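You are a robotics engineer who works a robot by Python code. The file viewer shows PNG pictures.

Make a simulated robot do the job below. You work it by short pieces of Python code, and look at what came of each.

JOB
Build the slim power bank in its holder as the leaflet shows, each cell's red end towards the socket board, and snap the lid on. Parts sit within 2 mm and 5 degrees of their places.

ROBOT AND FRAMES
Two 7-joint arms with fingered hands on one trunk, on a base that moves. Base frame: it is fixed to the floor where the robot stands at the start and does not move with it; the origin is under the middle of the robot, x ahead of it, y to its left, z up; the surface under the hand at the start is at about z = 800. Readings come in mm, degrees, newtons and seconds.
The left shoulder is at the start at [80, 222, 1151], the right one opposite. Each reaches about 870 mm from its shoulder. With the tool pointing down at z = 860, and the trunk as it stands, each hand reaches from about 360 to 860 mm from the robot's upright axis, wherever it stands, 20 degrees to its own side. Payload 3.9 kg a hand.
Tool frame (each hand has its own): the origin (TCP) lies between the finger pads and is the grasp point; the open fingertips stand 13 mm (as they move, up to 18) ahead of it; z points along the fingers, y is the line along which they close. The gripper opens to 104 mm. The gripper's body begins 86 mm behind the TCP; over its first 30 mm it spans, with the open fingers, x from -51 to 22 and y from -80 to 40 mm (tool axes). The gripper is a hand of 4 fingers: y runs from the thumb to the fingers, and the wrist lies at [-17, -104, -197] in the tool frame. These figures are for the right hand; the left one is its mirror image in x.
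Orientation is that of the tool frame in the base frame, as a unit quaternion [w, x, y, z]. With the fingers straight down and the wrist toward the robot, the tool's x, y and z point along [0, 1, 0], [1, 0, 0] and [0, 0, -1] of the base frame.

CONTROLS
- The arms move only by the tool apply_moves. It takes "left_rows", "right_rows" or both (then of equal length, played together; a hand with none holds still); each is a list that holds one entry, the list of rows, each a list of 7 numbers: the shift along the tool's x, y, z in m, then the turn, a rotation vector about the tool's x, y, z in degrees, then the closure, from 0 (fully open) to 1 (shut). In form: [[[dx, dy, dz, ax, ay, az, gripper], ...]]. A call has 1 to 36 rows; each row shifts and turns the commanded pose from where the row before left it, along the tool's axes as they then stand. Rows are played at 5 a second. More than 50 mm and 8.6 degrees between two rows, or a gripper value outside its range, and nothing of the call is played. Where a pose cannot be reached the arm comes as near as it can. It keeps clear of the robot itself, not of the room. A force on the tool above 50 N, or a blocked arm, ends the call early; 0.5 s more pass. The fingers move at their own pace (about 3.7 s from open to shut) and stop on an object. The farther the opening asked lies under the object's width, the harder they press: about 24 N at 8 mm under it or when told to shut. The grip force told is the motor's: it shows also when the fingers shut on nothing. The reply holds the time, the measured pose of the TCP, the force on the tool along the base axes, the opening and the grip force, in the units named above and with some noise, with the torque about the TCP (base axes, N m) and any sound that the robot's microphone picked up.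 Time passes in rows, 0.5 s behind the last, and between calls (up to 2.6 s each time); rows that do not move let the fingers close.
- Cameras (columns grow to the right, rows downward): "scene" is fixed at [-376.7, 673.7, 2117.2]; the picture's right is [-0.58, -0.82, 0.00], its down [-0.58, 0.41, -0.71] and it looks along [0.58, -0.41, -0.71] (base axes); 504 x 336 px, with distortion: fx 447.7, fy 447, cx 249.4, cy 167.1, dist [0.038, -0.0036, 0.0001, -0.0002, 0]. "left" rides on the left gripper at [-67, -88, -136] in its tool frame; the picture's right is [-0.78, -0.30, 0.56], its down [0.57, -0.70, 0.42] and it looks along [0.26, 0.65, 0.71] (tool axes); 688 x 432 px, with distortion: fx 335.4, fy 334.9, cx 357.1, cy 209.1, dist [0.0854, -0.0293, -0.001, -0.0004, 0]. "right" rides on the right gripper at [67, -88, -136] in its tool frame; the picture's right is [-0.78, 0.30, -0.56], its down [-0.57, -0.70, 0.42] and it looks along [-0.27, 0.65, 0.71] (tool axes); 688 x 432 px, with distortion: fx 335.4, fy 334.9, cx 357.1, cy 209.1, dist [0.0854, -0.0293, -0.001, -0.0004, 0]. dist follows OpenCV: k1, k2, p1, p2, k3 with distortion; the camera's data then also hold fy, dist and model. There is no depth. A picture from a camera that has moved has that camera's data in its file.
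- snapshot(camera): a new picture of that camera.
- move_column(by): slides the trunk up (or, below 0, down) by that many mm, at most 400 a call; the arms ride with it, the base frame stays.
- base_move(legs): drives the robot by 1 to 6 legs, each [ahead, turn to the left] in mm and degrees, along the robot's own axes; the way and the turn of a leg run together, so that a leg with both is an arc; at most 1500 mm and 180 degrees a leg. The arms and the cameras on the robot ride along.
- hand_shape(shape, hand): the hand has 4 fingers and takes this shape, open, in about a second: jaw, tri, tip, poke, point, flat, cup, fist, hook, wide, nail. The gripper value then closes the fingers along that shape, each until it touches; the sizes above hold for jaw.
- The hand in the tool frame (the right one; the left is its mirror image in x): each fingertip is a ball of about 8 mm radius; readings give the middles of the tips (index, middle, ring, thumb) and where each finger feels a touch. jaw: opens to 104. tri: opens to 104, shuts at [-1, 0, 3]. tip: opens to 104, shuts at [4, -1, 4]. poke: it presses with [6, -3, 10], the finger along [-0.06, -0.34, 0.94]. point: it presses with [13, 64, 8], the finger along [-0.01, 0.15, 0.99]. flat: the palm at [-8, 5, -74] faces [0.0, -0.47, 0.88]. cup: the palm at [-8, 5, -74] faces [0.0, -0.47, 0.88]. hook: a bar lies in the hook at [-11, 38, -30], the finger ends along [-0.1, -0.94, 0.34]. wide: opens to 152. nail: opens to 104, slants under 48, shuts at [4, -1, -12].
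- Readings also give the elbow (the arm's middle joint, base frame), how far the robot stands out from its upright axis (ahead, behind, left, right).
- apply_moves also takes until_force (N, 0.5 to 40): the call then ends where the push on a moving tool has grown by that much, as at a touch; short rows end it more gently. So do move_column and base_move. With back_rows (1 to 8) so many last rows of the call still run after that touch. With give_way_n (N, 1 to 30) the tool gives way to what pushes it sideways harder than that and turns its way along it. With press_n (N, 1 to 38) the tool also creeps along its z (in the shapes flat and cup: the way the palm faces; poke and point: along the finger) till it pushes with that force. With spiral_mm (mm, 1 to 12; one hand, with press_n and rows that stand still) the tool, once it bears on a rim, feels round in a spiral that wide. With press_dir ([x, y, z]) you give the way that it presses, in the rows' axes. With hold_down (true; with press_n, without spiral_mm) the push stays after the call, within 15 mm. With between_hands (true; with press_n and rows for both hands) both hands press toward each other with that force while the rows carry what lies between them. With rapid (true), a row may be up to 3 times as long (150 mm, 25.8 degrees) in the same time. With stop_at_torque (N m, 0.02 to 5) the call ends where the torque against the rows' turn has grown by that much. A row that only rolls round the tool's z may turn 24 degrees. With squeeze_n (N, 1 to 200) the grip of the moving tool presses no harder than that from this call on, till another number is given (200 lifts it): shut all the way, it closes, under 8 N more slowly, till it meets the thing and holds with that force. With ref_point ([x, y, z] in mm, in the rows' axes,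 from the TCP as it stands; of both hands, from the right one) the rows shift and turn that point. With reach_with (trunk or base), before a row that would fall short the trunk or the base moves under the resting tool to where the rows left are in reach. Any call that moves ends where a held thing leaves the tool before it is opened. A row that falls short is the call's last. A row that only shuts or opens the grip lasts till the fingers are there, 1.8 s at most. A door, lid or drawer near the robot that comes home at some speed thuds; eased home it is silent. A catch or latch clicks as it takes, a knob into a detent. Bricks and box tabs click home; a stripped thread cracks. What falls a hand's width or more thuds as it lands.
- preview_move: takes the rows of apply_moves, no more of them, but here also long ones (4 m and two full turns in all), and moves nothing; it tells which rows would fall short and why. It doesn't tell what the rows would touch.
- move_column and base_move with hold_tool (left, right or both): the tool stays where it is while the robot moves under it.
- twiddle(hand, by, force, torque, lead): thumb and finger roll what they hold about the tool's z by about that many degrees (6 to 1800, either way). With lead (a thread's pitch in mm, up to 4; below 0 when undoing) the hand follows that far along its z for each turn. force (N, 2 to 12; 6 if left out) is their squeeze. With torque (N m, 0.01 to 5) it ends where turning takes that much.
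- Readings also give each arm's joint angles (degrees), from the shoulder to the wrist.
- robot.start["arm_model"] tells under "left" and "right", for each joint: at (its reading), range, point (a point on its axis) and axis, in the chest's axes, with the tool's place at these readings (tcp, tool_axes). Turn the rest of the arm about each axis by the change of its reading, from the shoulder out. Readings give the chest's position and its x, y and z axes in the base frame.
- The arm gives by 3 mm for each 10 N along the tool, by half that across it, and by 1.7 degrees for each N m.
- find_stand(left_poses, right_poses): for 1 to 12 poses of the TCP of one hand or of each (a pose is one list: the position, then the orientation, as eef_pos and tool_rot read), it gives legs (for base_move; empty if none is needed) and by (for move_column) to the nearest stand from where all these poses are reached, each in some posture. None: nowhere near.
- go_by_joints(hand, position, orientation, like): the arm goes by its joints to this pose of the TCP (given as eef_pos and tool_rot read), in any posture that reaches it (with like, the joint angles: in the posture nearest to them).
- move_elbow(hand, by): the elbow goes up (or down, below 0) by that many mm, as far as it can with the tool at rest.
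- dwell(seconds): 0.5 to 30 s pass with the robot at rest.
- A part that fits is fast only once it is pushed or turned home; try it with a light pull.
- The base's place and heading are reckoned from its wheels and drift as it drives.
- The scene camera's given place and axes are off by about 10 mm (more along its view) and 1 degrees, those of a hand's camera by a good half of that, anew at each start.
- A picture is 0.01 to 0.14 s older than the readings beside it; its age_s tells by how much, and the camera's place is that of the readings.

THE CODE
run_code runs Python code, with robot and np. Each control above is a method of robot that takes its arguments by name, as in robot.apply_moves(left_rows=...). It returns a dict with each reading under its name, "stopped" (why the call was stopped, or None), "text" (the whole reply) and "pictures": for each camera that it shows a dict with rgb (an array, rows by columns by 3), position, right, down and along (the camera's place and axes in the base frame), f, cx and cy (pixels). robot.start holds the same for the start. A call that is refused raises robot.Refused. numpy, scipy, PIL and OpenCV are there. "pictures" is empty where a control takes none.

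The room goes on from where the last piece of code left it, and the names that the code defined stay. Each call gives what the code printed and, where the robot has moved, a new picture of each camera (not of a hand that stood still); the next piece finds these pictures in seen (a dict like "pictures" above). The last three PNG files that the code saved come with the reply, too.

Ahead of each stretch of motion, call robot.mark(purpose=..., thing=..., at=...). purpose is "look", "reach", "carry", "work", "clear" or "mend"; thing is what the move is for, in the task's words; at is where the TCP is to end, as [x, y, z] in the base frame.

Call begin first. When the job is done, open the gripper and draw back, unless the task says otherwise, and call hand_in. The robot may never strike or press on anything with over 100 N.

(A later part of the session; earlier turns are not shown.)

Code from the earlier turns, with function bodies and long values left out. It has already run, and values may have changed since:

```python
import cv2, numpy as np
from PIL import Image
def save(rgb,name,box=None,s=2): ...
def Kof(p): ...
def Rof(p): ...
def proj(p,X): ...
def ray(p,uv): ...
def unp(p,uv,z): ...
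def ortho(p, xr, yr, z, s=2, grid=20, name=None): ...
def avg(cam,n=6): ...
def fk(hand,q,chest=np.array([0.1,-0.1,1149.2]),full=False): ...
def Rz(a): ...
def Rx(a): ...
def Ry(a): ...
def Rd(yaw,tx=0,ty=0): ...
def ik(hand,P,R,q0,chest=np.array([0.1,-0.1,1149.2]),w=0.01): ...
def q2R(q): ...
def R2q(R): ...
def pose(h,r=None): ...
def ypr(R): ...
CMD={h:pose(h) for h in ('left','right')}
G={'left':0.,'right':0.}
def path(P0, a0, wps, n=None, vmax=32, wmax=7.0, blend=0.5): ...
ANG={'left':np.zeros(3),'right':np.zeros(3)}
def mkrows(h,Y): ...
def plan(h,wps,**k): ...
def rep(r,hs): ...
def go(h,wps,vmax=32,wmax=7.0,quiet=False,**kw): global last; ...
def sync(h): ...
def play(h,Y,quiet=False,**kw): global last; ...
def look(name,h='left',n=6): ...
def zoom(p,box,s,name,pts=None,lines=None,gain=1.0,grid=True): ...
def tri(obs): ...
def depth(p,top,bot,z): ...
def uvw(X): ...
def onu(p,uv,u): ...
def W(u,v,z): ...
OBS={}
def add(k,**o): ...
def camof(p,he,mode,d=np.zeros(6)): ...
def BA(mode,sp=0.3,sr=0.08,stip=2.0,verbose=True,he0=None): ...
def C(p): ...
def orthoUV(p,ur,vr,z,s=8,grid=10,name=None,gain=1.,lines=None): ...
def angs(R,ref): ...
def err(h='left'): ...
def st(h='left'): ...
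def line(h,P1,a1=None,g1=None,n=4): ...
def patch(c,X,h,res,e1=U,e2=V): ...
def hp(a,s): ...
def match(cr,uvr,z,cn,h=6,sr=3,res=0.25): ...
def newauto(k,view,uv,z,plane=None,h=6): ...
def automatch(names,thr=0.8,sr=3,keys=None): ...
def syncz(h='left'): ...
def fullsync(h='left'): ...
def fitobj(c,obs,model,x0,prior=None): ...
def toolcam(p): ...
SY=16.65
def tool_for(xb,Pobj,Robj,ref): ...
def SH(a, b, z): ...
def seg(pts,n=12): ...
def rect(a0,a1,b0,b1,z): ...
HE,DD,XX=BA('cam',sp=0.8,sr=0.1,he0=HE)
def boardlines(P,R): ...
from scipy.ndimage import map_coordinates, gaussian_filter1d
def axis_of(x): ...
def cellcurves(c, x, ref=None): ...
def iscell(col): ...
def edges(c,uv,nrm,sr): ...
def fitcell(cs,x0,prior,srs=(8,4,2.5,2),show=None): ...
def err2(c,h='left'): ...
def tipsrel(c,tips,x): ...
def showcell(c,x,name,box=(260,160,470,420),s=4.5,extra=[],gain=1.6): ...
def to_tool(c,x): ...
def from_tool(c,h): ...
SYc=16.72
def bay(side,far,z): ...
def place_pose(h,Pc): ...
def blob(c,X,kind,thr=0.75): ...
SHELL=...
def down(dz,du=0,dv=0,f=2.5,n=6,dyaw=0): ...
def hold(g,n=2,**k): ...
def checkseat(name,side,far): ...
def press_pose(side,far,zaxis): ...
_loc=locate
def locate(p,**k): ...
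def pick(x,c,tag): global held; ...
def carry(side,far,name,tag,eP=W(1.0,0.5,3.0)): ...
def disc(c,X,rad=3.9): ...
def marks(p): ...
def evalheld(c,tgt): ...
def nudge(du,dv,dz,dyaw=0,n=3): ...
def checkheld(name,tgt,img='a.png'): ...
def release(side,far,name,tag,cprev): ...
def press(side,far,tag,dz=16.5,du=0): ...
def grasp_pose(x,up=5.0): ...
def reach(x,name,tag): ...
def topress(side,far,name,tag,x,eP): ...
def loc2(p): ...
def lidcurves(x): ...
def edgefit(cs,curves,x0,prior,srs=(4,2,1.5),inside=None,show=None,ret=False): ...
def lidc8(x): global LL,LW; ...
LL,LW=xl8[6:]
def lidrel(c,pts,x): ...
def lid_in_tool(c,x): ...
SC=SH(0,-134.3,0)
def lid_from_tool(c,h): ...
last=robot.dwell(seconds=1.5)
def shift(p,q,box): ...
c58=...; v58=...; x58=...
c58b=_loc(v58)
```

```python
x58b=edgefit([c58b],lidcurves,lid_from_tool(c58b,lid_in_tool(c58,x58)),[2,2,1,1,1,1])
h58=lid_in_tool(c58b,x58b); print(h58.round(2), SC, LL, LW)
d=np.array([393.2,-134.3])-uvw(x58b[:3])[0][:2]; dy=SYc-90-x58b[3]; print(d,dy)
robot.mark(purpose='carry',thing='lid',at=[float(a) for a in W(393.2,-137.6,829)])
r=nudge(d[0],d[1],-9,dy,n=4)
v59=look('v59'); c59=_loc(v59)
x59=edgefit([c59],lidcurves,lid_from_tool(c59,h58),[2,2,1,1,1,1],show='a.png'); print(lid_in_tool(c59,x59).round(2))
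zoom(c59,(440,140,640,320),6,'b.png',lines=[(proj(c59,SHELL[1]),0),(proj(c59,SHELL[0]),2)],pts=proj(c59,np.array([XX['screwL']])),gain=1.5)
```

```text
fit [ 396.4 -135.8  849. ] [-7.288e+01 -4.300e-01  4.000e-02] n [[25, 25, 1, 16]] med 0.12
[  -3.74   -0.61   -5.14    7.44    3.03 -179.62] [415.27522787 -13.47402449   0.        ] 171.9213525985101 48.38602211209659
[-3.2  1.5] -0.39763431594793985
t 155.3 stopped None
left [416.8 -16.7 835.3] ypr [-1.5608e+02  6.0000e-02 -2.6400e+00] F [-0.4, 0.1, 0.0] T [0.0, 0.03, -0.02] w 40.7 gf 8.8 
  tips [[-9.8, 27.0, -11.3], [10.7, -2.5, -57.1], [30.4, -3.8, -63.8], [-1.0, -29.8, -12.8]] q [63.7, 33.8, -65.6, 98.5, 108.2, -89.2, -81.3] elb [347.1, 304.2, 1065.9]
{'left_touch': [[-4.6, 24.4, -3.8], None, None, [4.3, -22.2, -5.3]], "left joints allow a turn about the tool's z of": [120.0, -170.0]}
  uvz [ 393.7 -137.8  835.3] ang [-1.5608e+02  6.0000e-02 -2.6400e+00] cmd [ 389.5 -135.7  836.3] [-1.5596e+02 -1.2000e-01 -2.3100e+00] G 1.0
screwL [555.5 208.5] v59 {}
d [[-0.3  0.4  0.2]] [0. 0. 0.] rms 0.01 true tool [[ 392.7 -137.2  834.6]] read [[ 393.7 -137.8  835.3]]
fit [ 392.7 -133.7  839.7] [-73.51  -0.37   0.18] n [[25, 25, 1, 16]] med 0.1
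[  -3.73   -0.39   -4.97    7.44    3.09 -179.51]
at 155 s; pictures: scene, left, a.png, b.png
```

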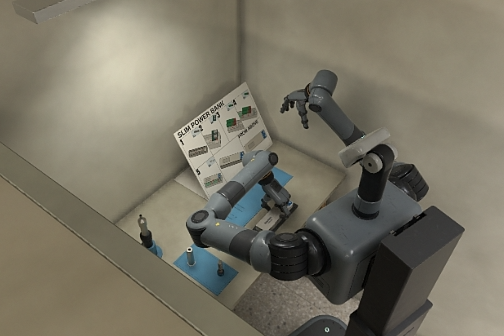

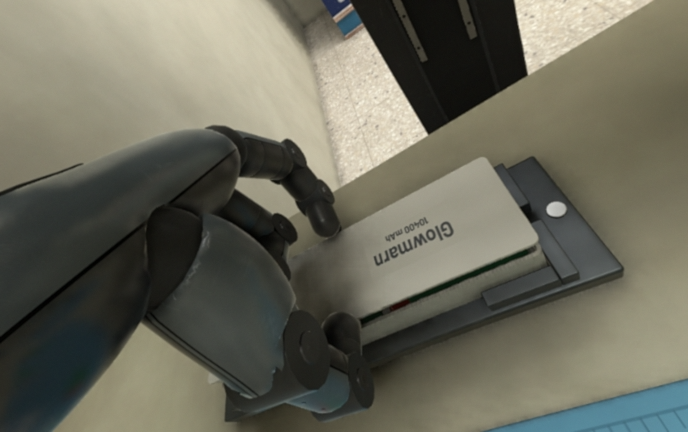

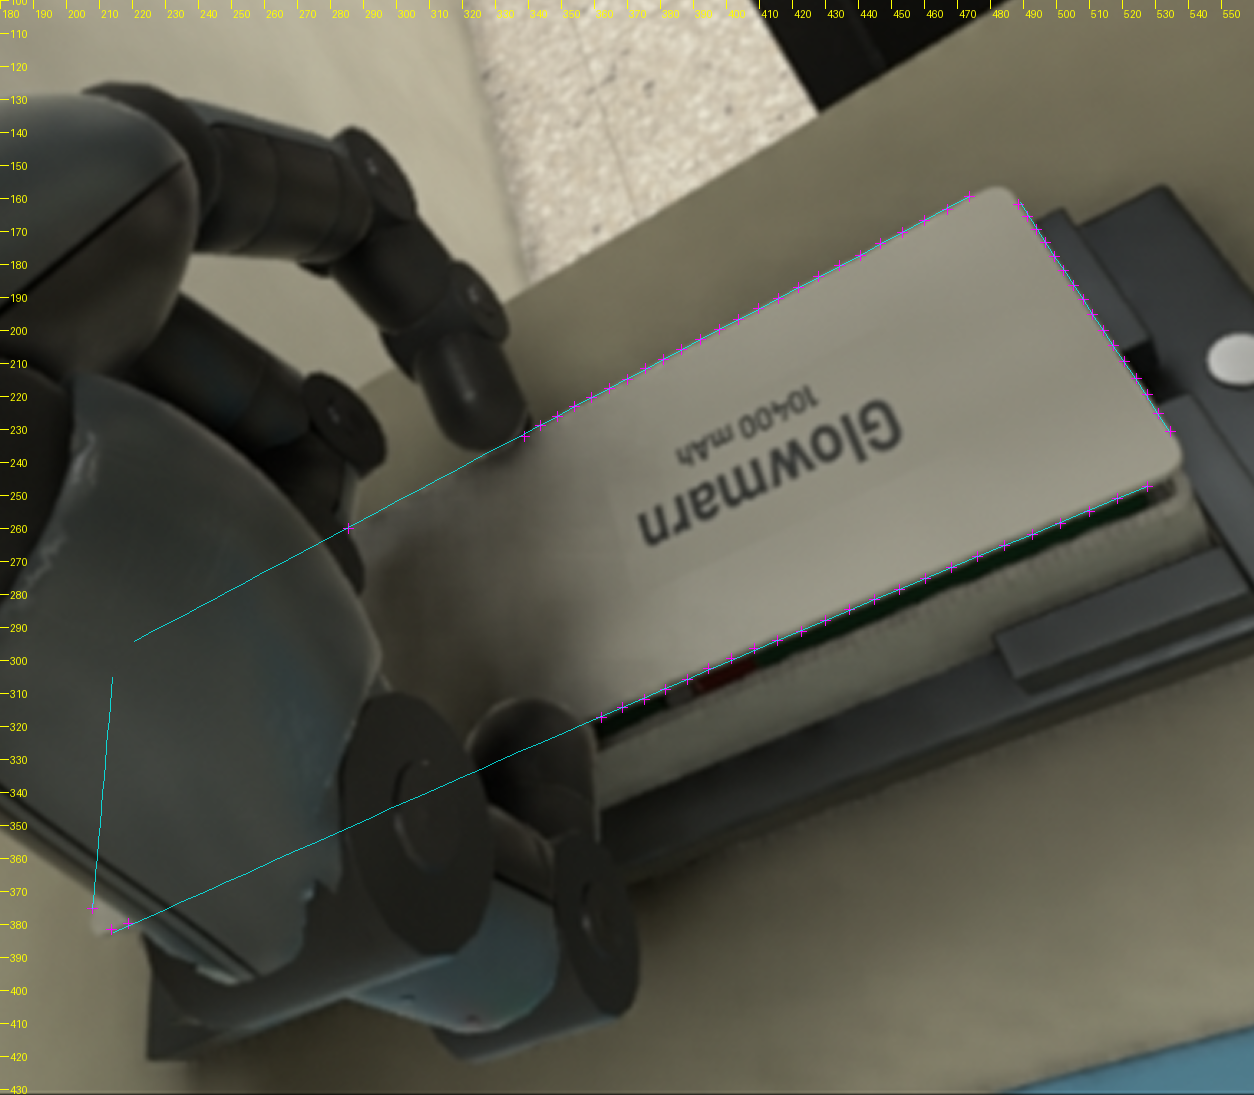

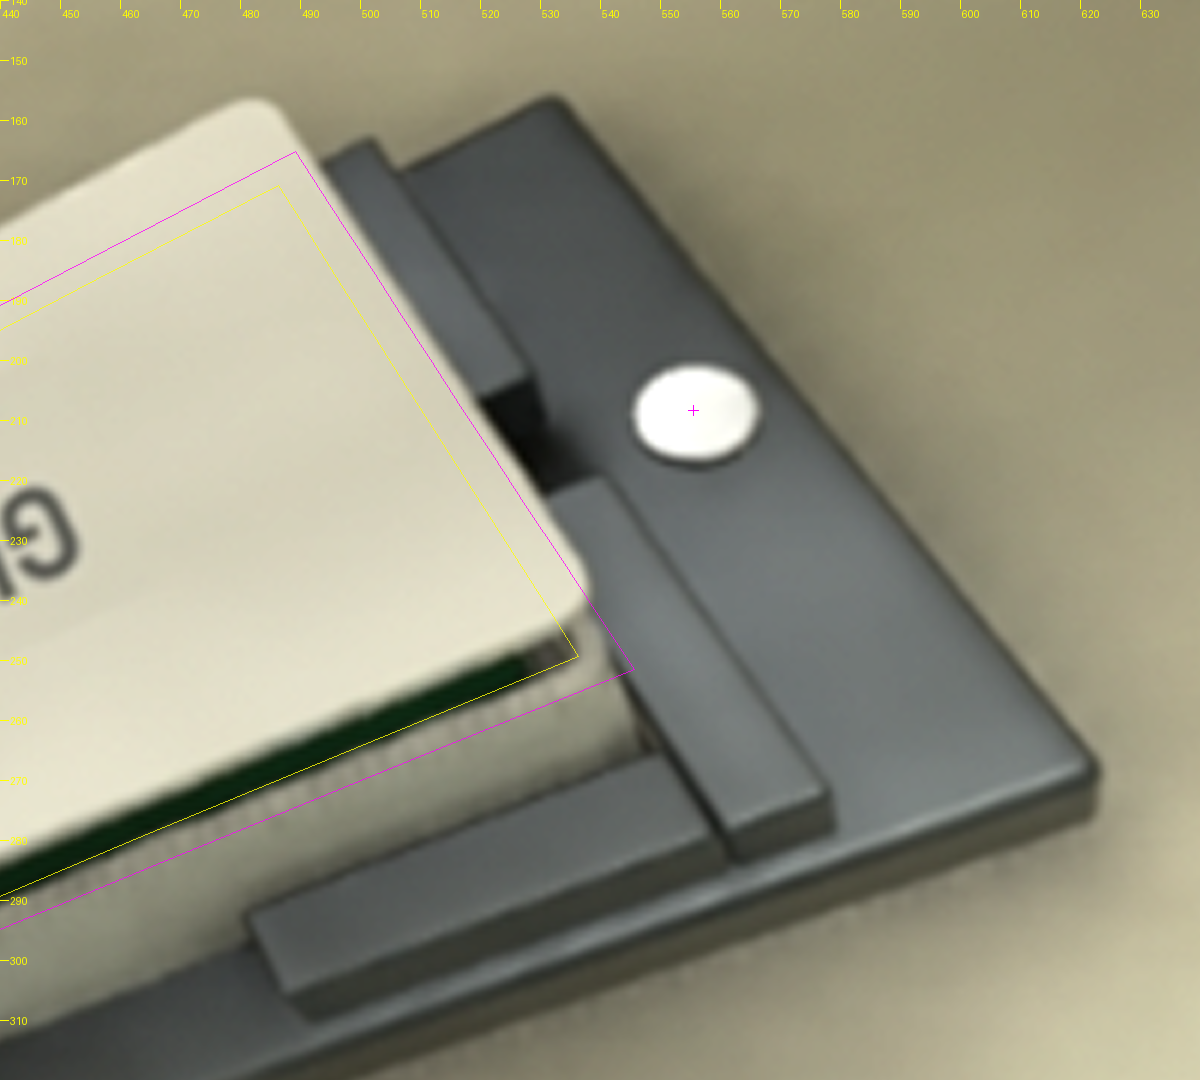

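```python
def wall(c):
    out=[]
    for b in np.arange(-130,-56,4.):
        a=np.arange(19,25,0.05); X=np.array([SH(k,b,830) for k in a]); uv=proj(c,X).astype(np.float32)
        I=cv2.remap(c['rgb'][...,2].astype(np.float32),uv[:,:1],uv[:,1:],cv2.INTER_CUBIC)[:,0]
        g=gaussian_filter1d(I,4,order=1); j=g.argmax(); out.append((b,a[j]))
    out=np.array(out); p=np.polyfit(out[:,0]+134.3,out[:,1],1); print('inner edge a at centre',p[1].round(2),'slope deg',np.degrees(p[0]).round(2)); return out
for c in (c58b,c59): o=wall(c); print(o[:,1].round(1))
print(SY,SYc,uvw(SH(0,-134.3,830)))
im=orthoUV(c59,(380,430),(-90,-40),830,s=16,grid=2,gain=1.5); im2=orthoUV(c58b,(380,430),(-90,-40),830,s=16,grid=2,gain=1.5)
o=Image.new('RGB',(1600,800)); o.paste(im,(0,0)); o.paste(im2,(800,0)); o.save('a.png')
orthoUV(c59,(360,430),(-90,-40),839.2,s=14,grid=2,gain=1.5,name='b.png')
```

```text
inner edge a at centre 22.65 slope deg -0.14
[22.7 22.7 22.6 22.7 22.4 22.7 22.6 22.6 22.6 22.5 22.5 22.7 22.7 22.5
 22.4 22.6 22.6 22.5 22.4]
inner edge a at centre 22.93 slope deg -0.44
[24.2 22.7 22.4 22.8 22.7 22.6 22.4 22.6 22.5 22.6 22.6 22.6 22.5 22.4
 22.6 22.6 22.5 22.5 22.5]
16.65 16.72 [[ 393.2 -134.3  830. ]]
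at 155 s; pictures: a.png, b.png
```

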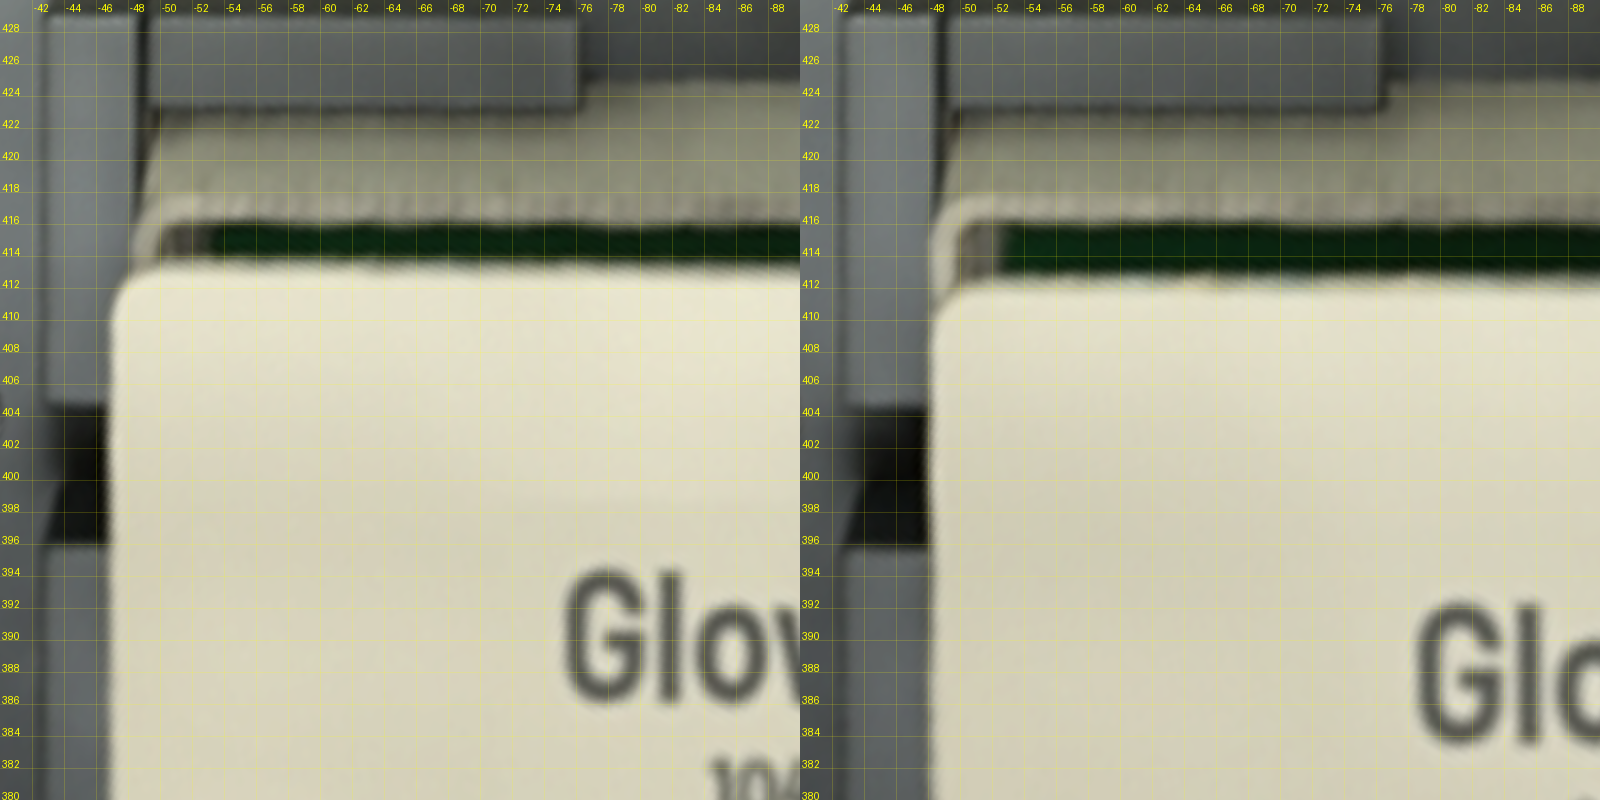

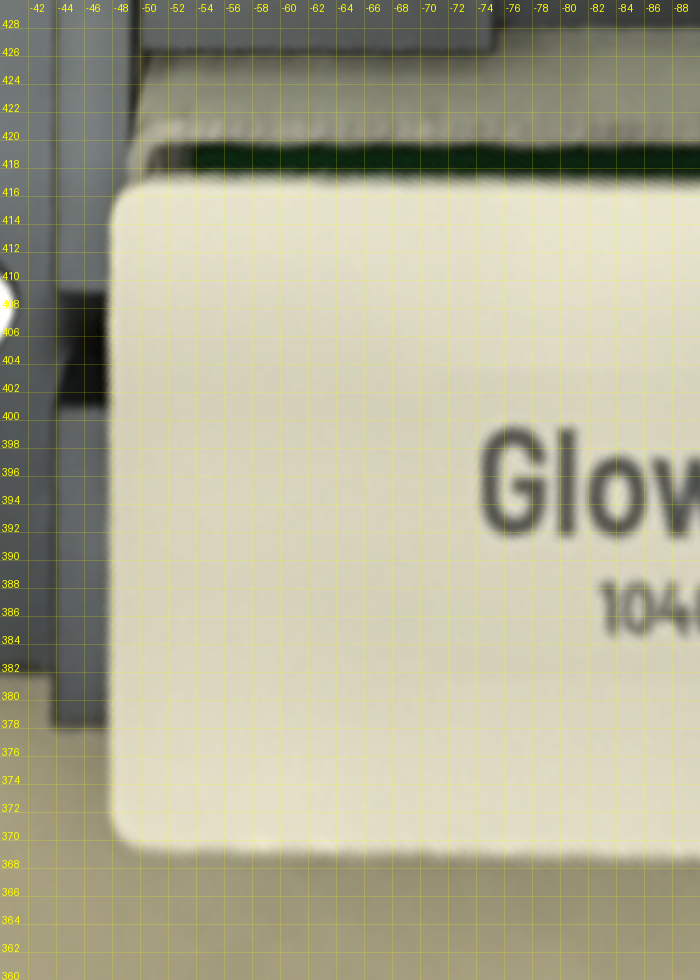

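```python
r=down(9.5,du=0.6,dv=-0.6,f=2.5,n=10,dyaw=0.25)
print(r.get('heard'))
v60=look('v60'); c60=_loc(v60)
x60=edgefit([c60],lidcurves,lid_from_tool(c60,h58),[2,2,1,1,1,1],show='a.png'); print(lid_in_tool(c60,x60).round(2))
zoom(c60,(440,140,640,320),6,'b.png',gain=1.5)
```

```text
t 157.4 stopped stopped in row 8 (left hand): the force on the tool changed by as much as was asked; the commanded pose now lies on the row's line, as far along as the tool got
left [414.5 -16.1 829. ] ypr [-155.92    0.     -2.73] F [-0.5, 0.3, 0.5] T [-0.03, 0.02, 0.0] w 40.7 gf 7.1 
  tips [[-10.2, 26.5, -11.9], [10.7, -2.5, -57.1], [30.4, -3.8, -63.8], [-1.0, -29.8, -12.8]] q [63.3, 33.4, -65.9, 97.9, 107.8, -89.1, -81.8] elb [349.4, 307.4, 1062.2]
{'left_touch': [[-5.6, 23.7, -4.5], None, None, [4.2, -23.5, -4.7]], "left joints allow a turn about the tool's z of": [120.0, -170.0], 'stopped in row 8 (left hand)': "the force on the tool changed by as much as was asked; the commanded pose now lies on the row's line, as far along as the tool got"}
  uvz [ 391.7 -136.6  829. ] ang [-155.92    0.     -2.73] cmd [ 390.1 -136.3  830. ] [-1.5571e+02 -1.2000e-01 -2.3100e+00] G 1.0
None
screwL [554.5 202.2] v60 {}
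d [[ 0.8  0.3 -0.4]] [-0.   -0.   -0.01] rms 0.01 true tool [[ 393.  -137.3  828.8]] read [[ 391.7 -136.6  829. ]]
fit [ 392.8 -133.8  833.5] [-73.24  -0.29  -0.19] n [[25, 25, 1, 16]] med 0.09
[-3.720e+00 -1.500e-01 -4.490e+00  7.290e+00  2.930e+00 -1.798e+02]
at 157 s; pictures: scene, left, a.png, b.png
```

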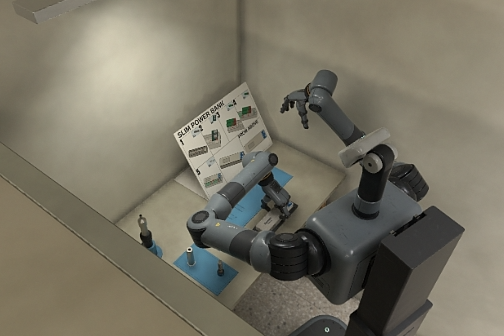

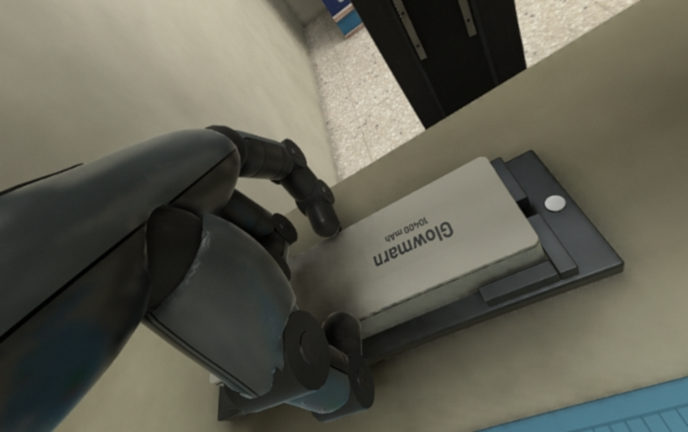

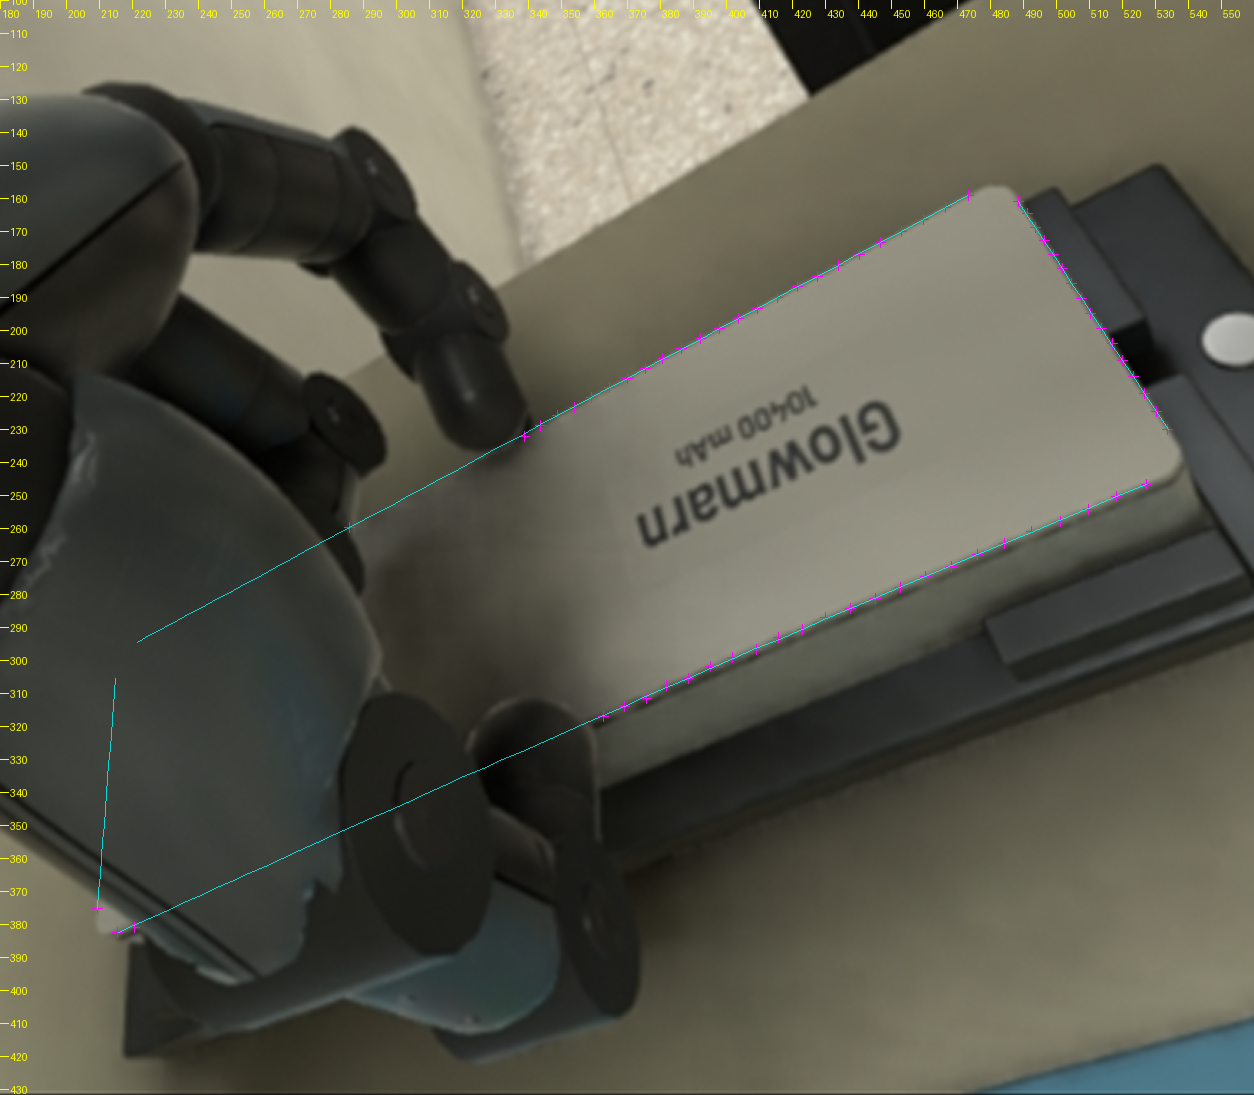

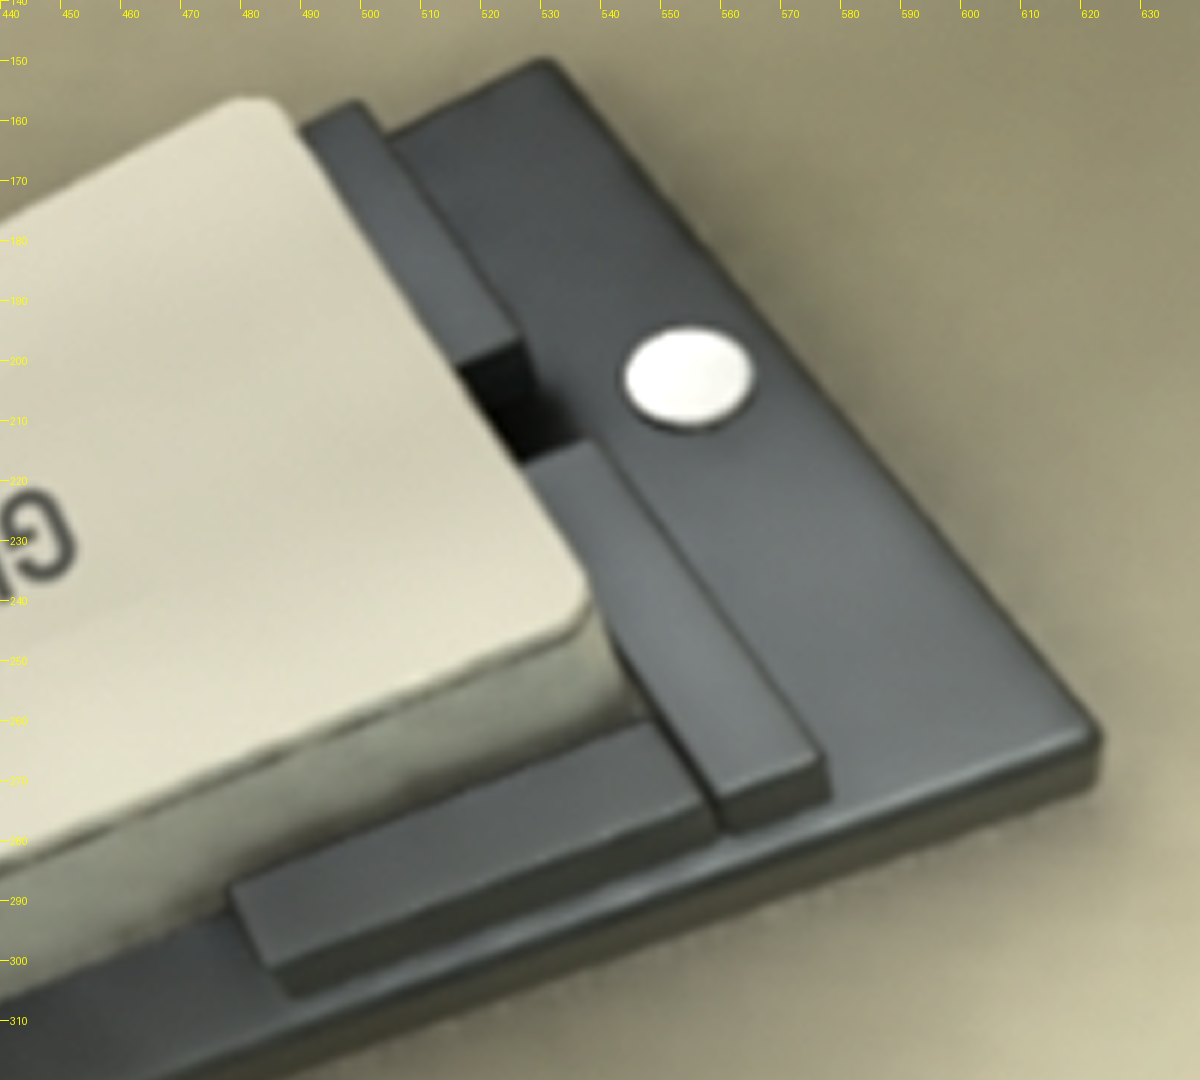

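```python
im=orthoUV(c60,(400,430),(-90,-40),830,s=24,grid=2,gain=1.7,name='a.png')
zoom(c60,(190,355,260,425),14,'b.png',gain=1.7,lines=[(proj(c60,SHELL[1]),0)])
ps=avg('scene'); pr=avg('right')
zoom(pr,(0,0,688,432),2,'c.png',grid=False)
print(lidrel(c60,last['left_fingertips'],x60))
```

```text
[[ -2.7 -27.2   7.7]
 [ 16.7   4.3  51.8]
 [ 36.4   8.2  57.5]
 [ -0.6  29.8   8.2]]
at 157 s; pictures: a.png, b.png, c.png
```

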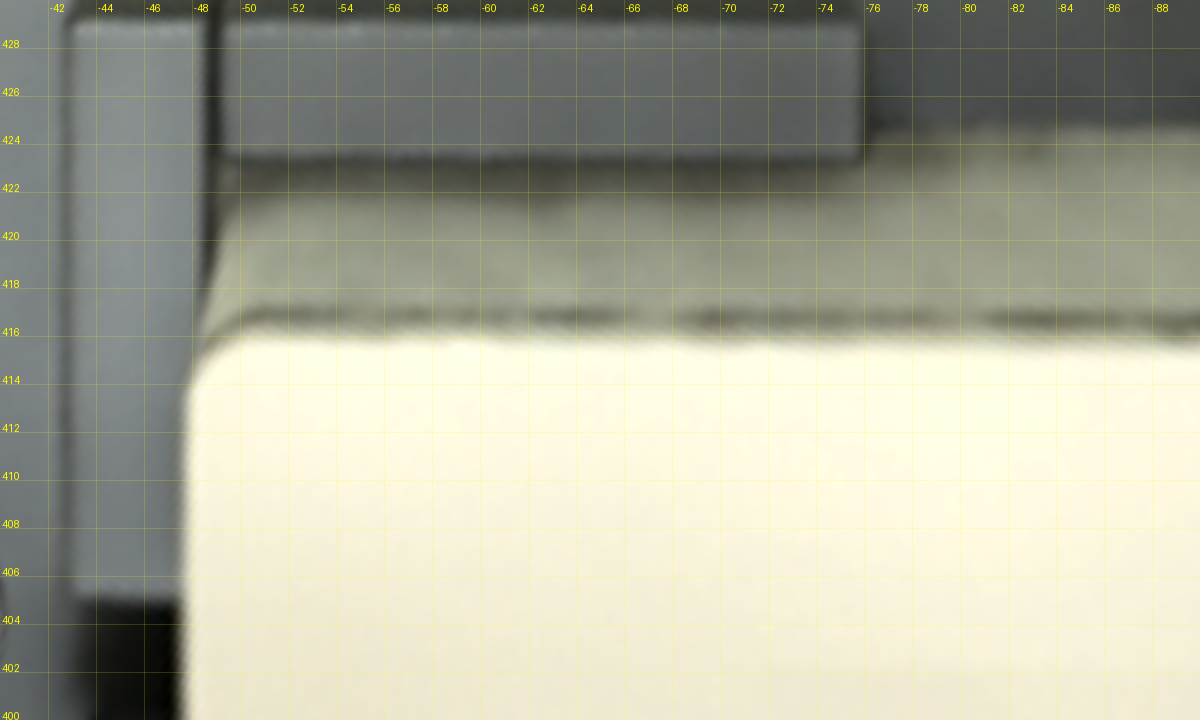

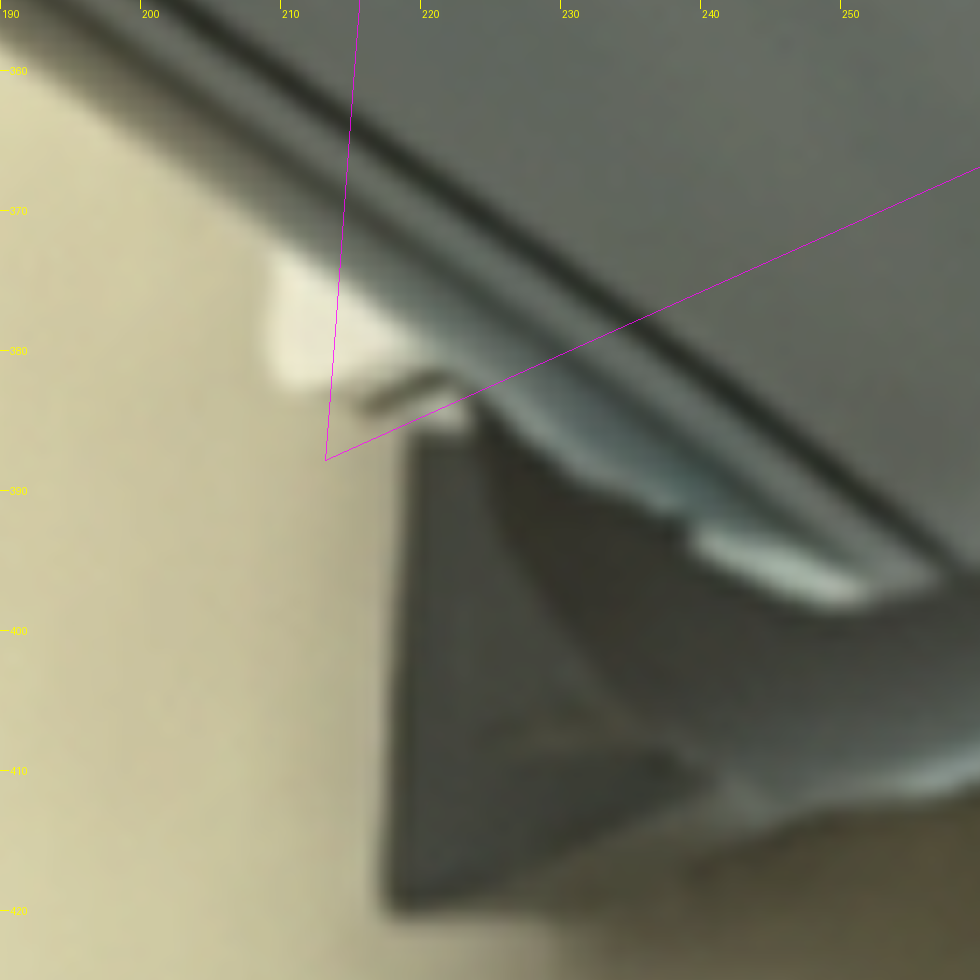

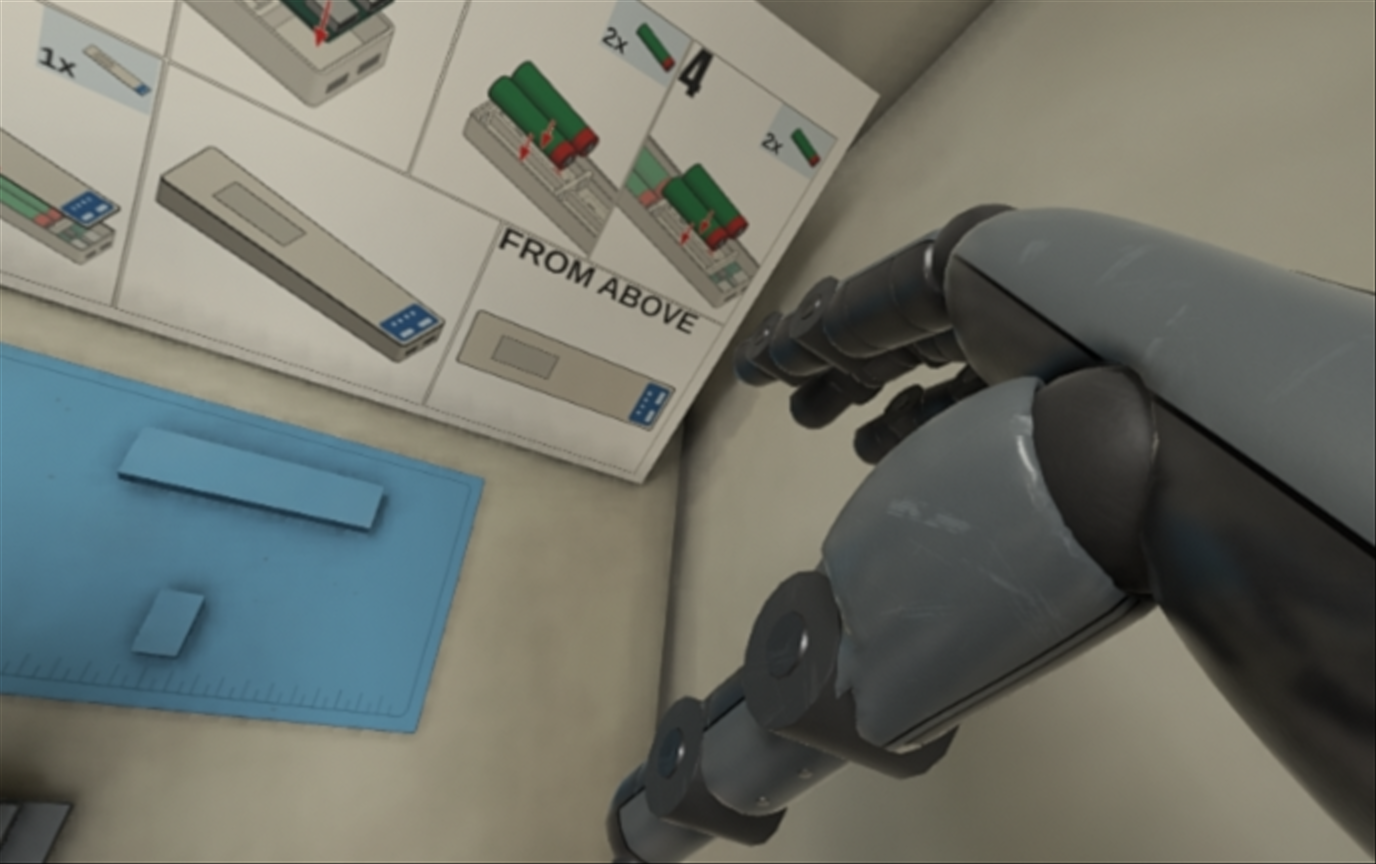

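```python
robot.mark(purpose='clear',thing='lid',at=[float(a) for a in W(393,-137,856)])
r=hold(0.54,1); print(r.get('heard'))
v61=look('v61'); c61=_loc(v61)
x61=edgefit([c61],lidcurves,x60,[2,2,1,1,1,1],show='a.png')
print(lidrel(c61,last['left_fingertips'],x61))
```

```text
t 158.7 stopped None
left [414.7 -16.1 828.7] ypr [-1.5592e+02  7.0000e-02 -2.6400e+00] F [-1.3, 0.0, 0.7] T [0.01, 0.01, -0.02] w 48.2 gf 0.2 
  tips [[-10.3, 31.3, -12.0], [11.0, -4.3, -46.9], [29.6, -5.8, -55.9], [-0.7, -33.7, -13.2]] q [63.3, 33.4, -65.9, 97.9, 107.7, -89.0, -81.8] elb [345.7, 307.2, 1063.9]
{'left_mean force': [-0.06, 0.03, 0.27], 'right_mean force': [-0.02, 0.2, -0.25], "left joints allow a turn about the tool's z of": [120.0, -170.0]}
  uvz [ 391.9 -136.6  828.7] ang [-1.5592e+02  7.0000e-02 -2.6400e+00] cmd [ 390.1 -136.3  830. ] [-1.5571e+02 -1.2000e-01 -2.3100e+00] G 0.54
None
screwL [554.2 201.6] v61 {}
d [[ 0.8  0.3 -0.4]] [-0.   -0.   -0.01] rms 0.01 true tool [[ 393.2 -137.3  828.6]] read [[ 391.9 -136.6  828.7]]
fit [ 392.9 -133.9  833.5] [-73.32  -0.29  -0.12] n [[26, 25, 1, 16]] med 0.11
[[ -2.1 -32.    7.4]
 [ 16.2   6.2  41.3]
 [ 34.9  10.1  49.4]
 [ -0.9  33.7   8.3]]
at 159 s; pictures: scene, left, a.png
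```

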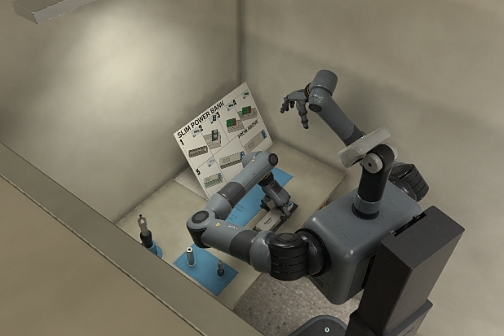

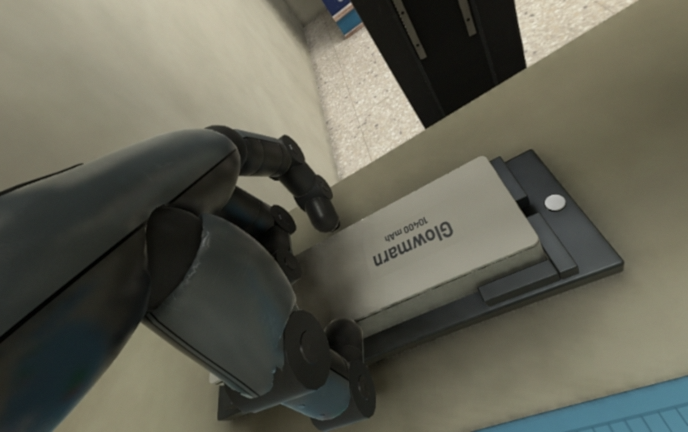

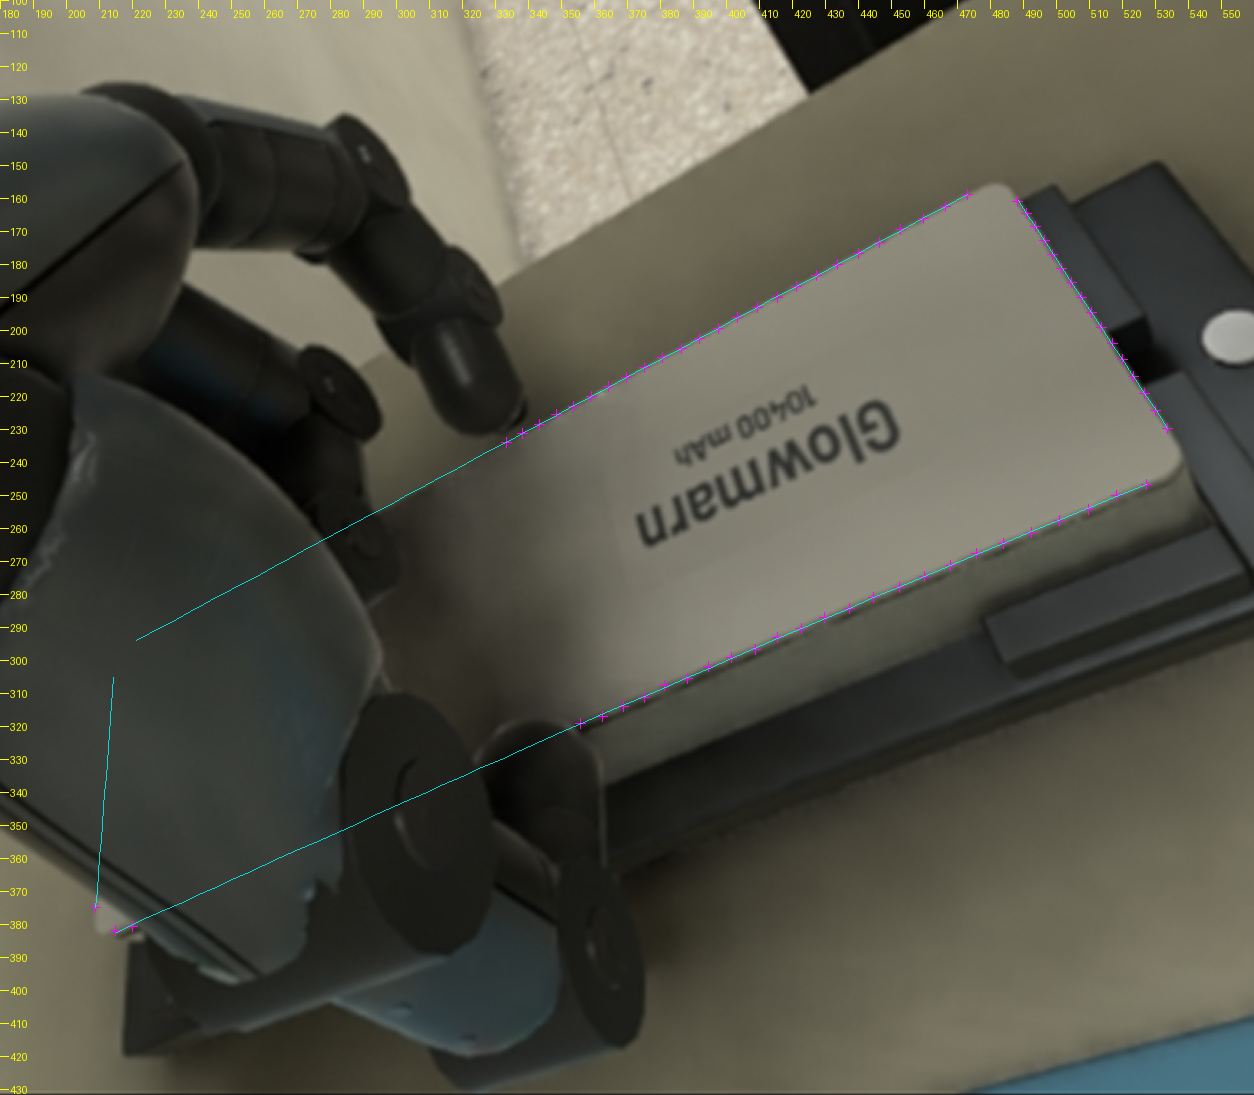

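```python
r=go('left',[(W(390.1,-136.3,838),ANG['left'].copy(),0.54),(W(390.1,-133.3,859),np.array([-155.7,0,0.2]),0.54)],vmax=10)
robot.mark(purpose='reach',thing='lid',at=[float(a) for a in W(393.2,-134.3,847)])
last=robot.hand_shape(shape='tri',hand='left'); G['left']=0.
r=hold(0.85,2); print(r.get('heard'))
v62=look('v62'); c62=_loc(v62)
x62=edgefit([c62],lidcurves,x61,[2,2,1,1,1,1],show='a.png')
print(lidrel(c62,last['left_fingertips'],x62))
```

```text
t 160.0 stopped None
left [412.8 -15.7 857.8] ypr [-1.556e+02  1.900e-01 -1.200e-01] F [0.2, 0.3, -0.4] T [-0.02, 0.01, 0.01] w 48.2 gf 0.1 
  tips [[-10.3, 31.3, -12.0], [10.3, -4.0, -45.8], [29.6, -7.3, -54.1], [-0.7, -33.7, -13.2]] q [63.5, 36.6, -62.8, 102.7, 109.3, -88.8, -80.2] elb [347.8, 320.9, 1071.8]
{"left joints allow a turn about the tool's z of": [120.0, -170.0]}
t 163.1 stopped None
left [412.8 -15.8 857.6] ypr [-1.556e+02  1.300e-01 -2.200e-01] F [-0.5, -1.0, 0.1] T [0.0, -0.01, 0.01] w 15.7 gf 0.1 
  tips [[-8.6, 15.8, 4.4], [10.6, 14.4, 4.2], [29.6, -7.3, -54.1], [-1.2, -16.5, 2.9]] q [63.5, 36.6, -62.8, 102.6, 109.3, -88.9, -80.2] elb [347.8, 320.9, 1071.8]
{'left_mean force': [-0.03, -0.11, -0.06], 'right_mean force': [0.05, 0.08, 0.03], "left joints allow a turn about the tool's z of": [120.0, -170.0]}
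  uvz [ 390.1 -135.8  857.6] ang [-1.556e+02  1.300e-01 -2.200e-01] cmd [ 390.1 -133.3  859. ] [-155.7    0.     0.2] G 0.85
None
screwL [560.2 228.1] v62 {}
d [[ 1.   0.2 -0.4]] [-0.   -0.01 -0.01] rms 0.01 true tool [[ 391.9 -134.8  857.4]] read [[ 390.1 -135.8  857.6]]
fit [ 392.9 -134.1  833.7] [-73.26  -0.48  -0.42] n [[49, 27, 1, 16]] med 0.1
[[ -5.5 -18.   19.2]
 [ 13.3 -14.   19.2]
 [ 29.9   9.5  77.5]
 [ -2.5  15.   20.9]]
at 163 s; pictures: scene, left, a.png
```

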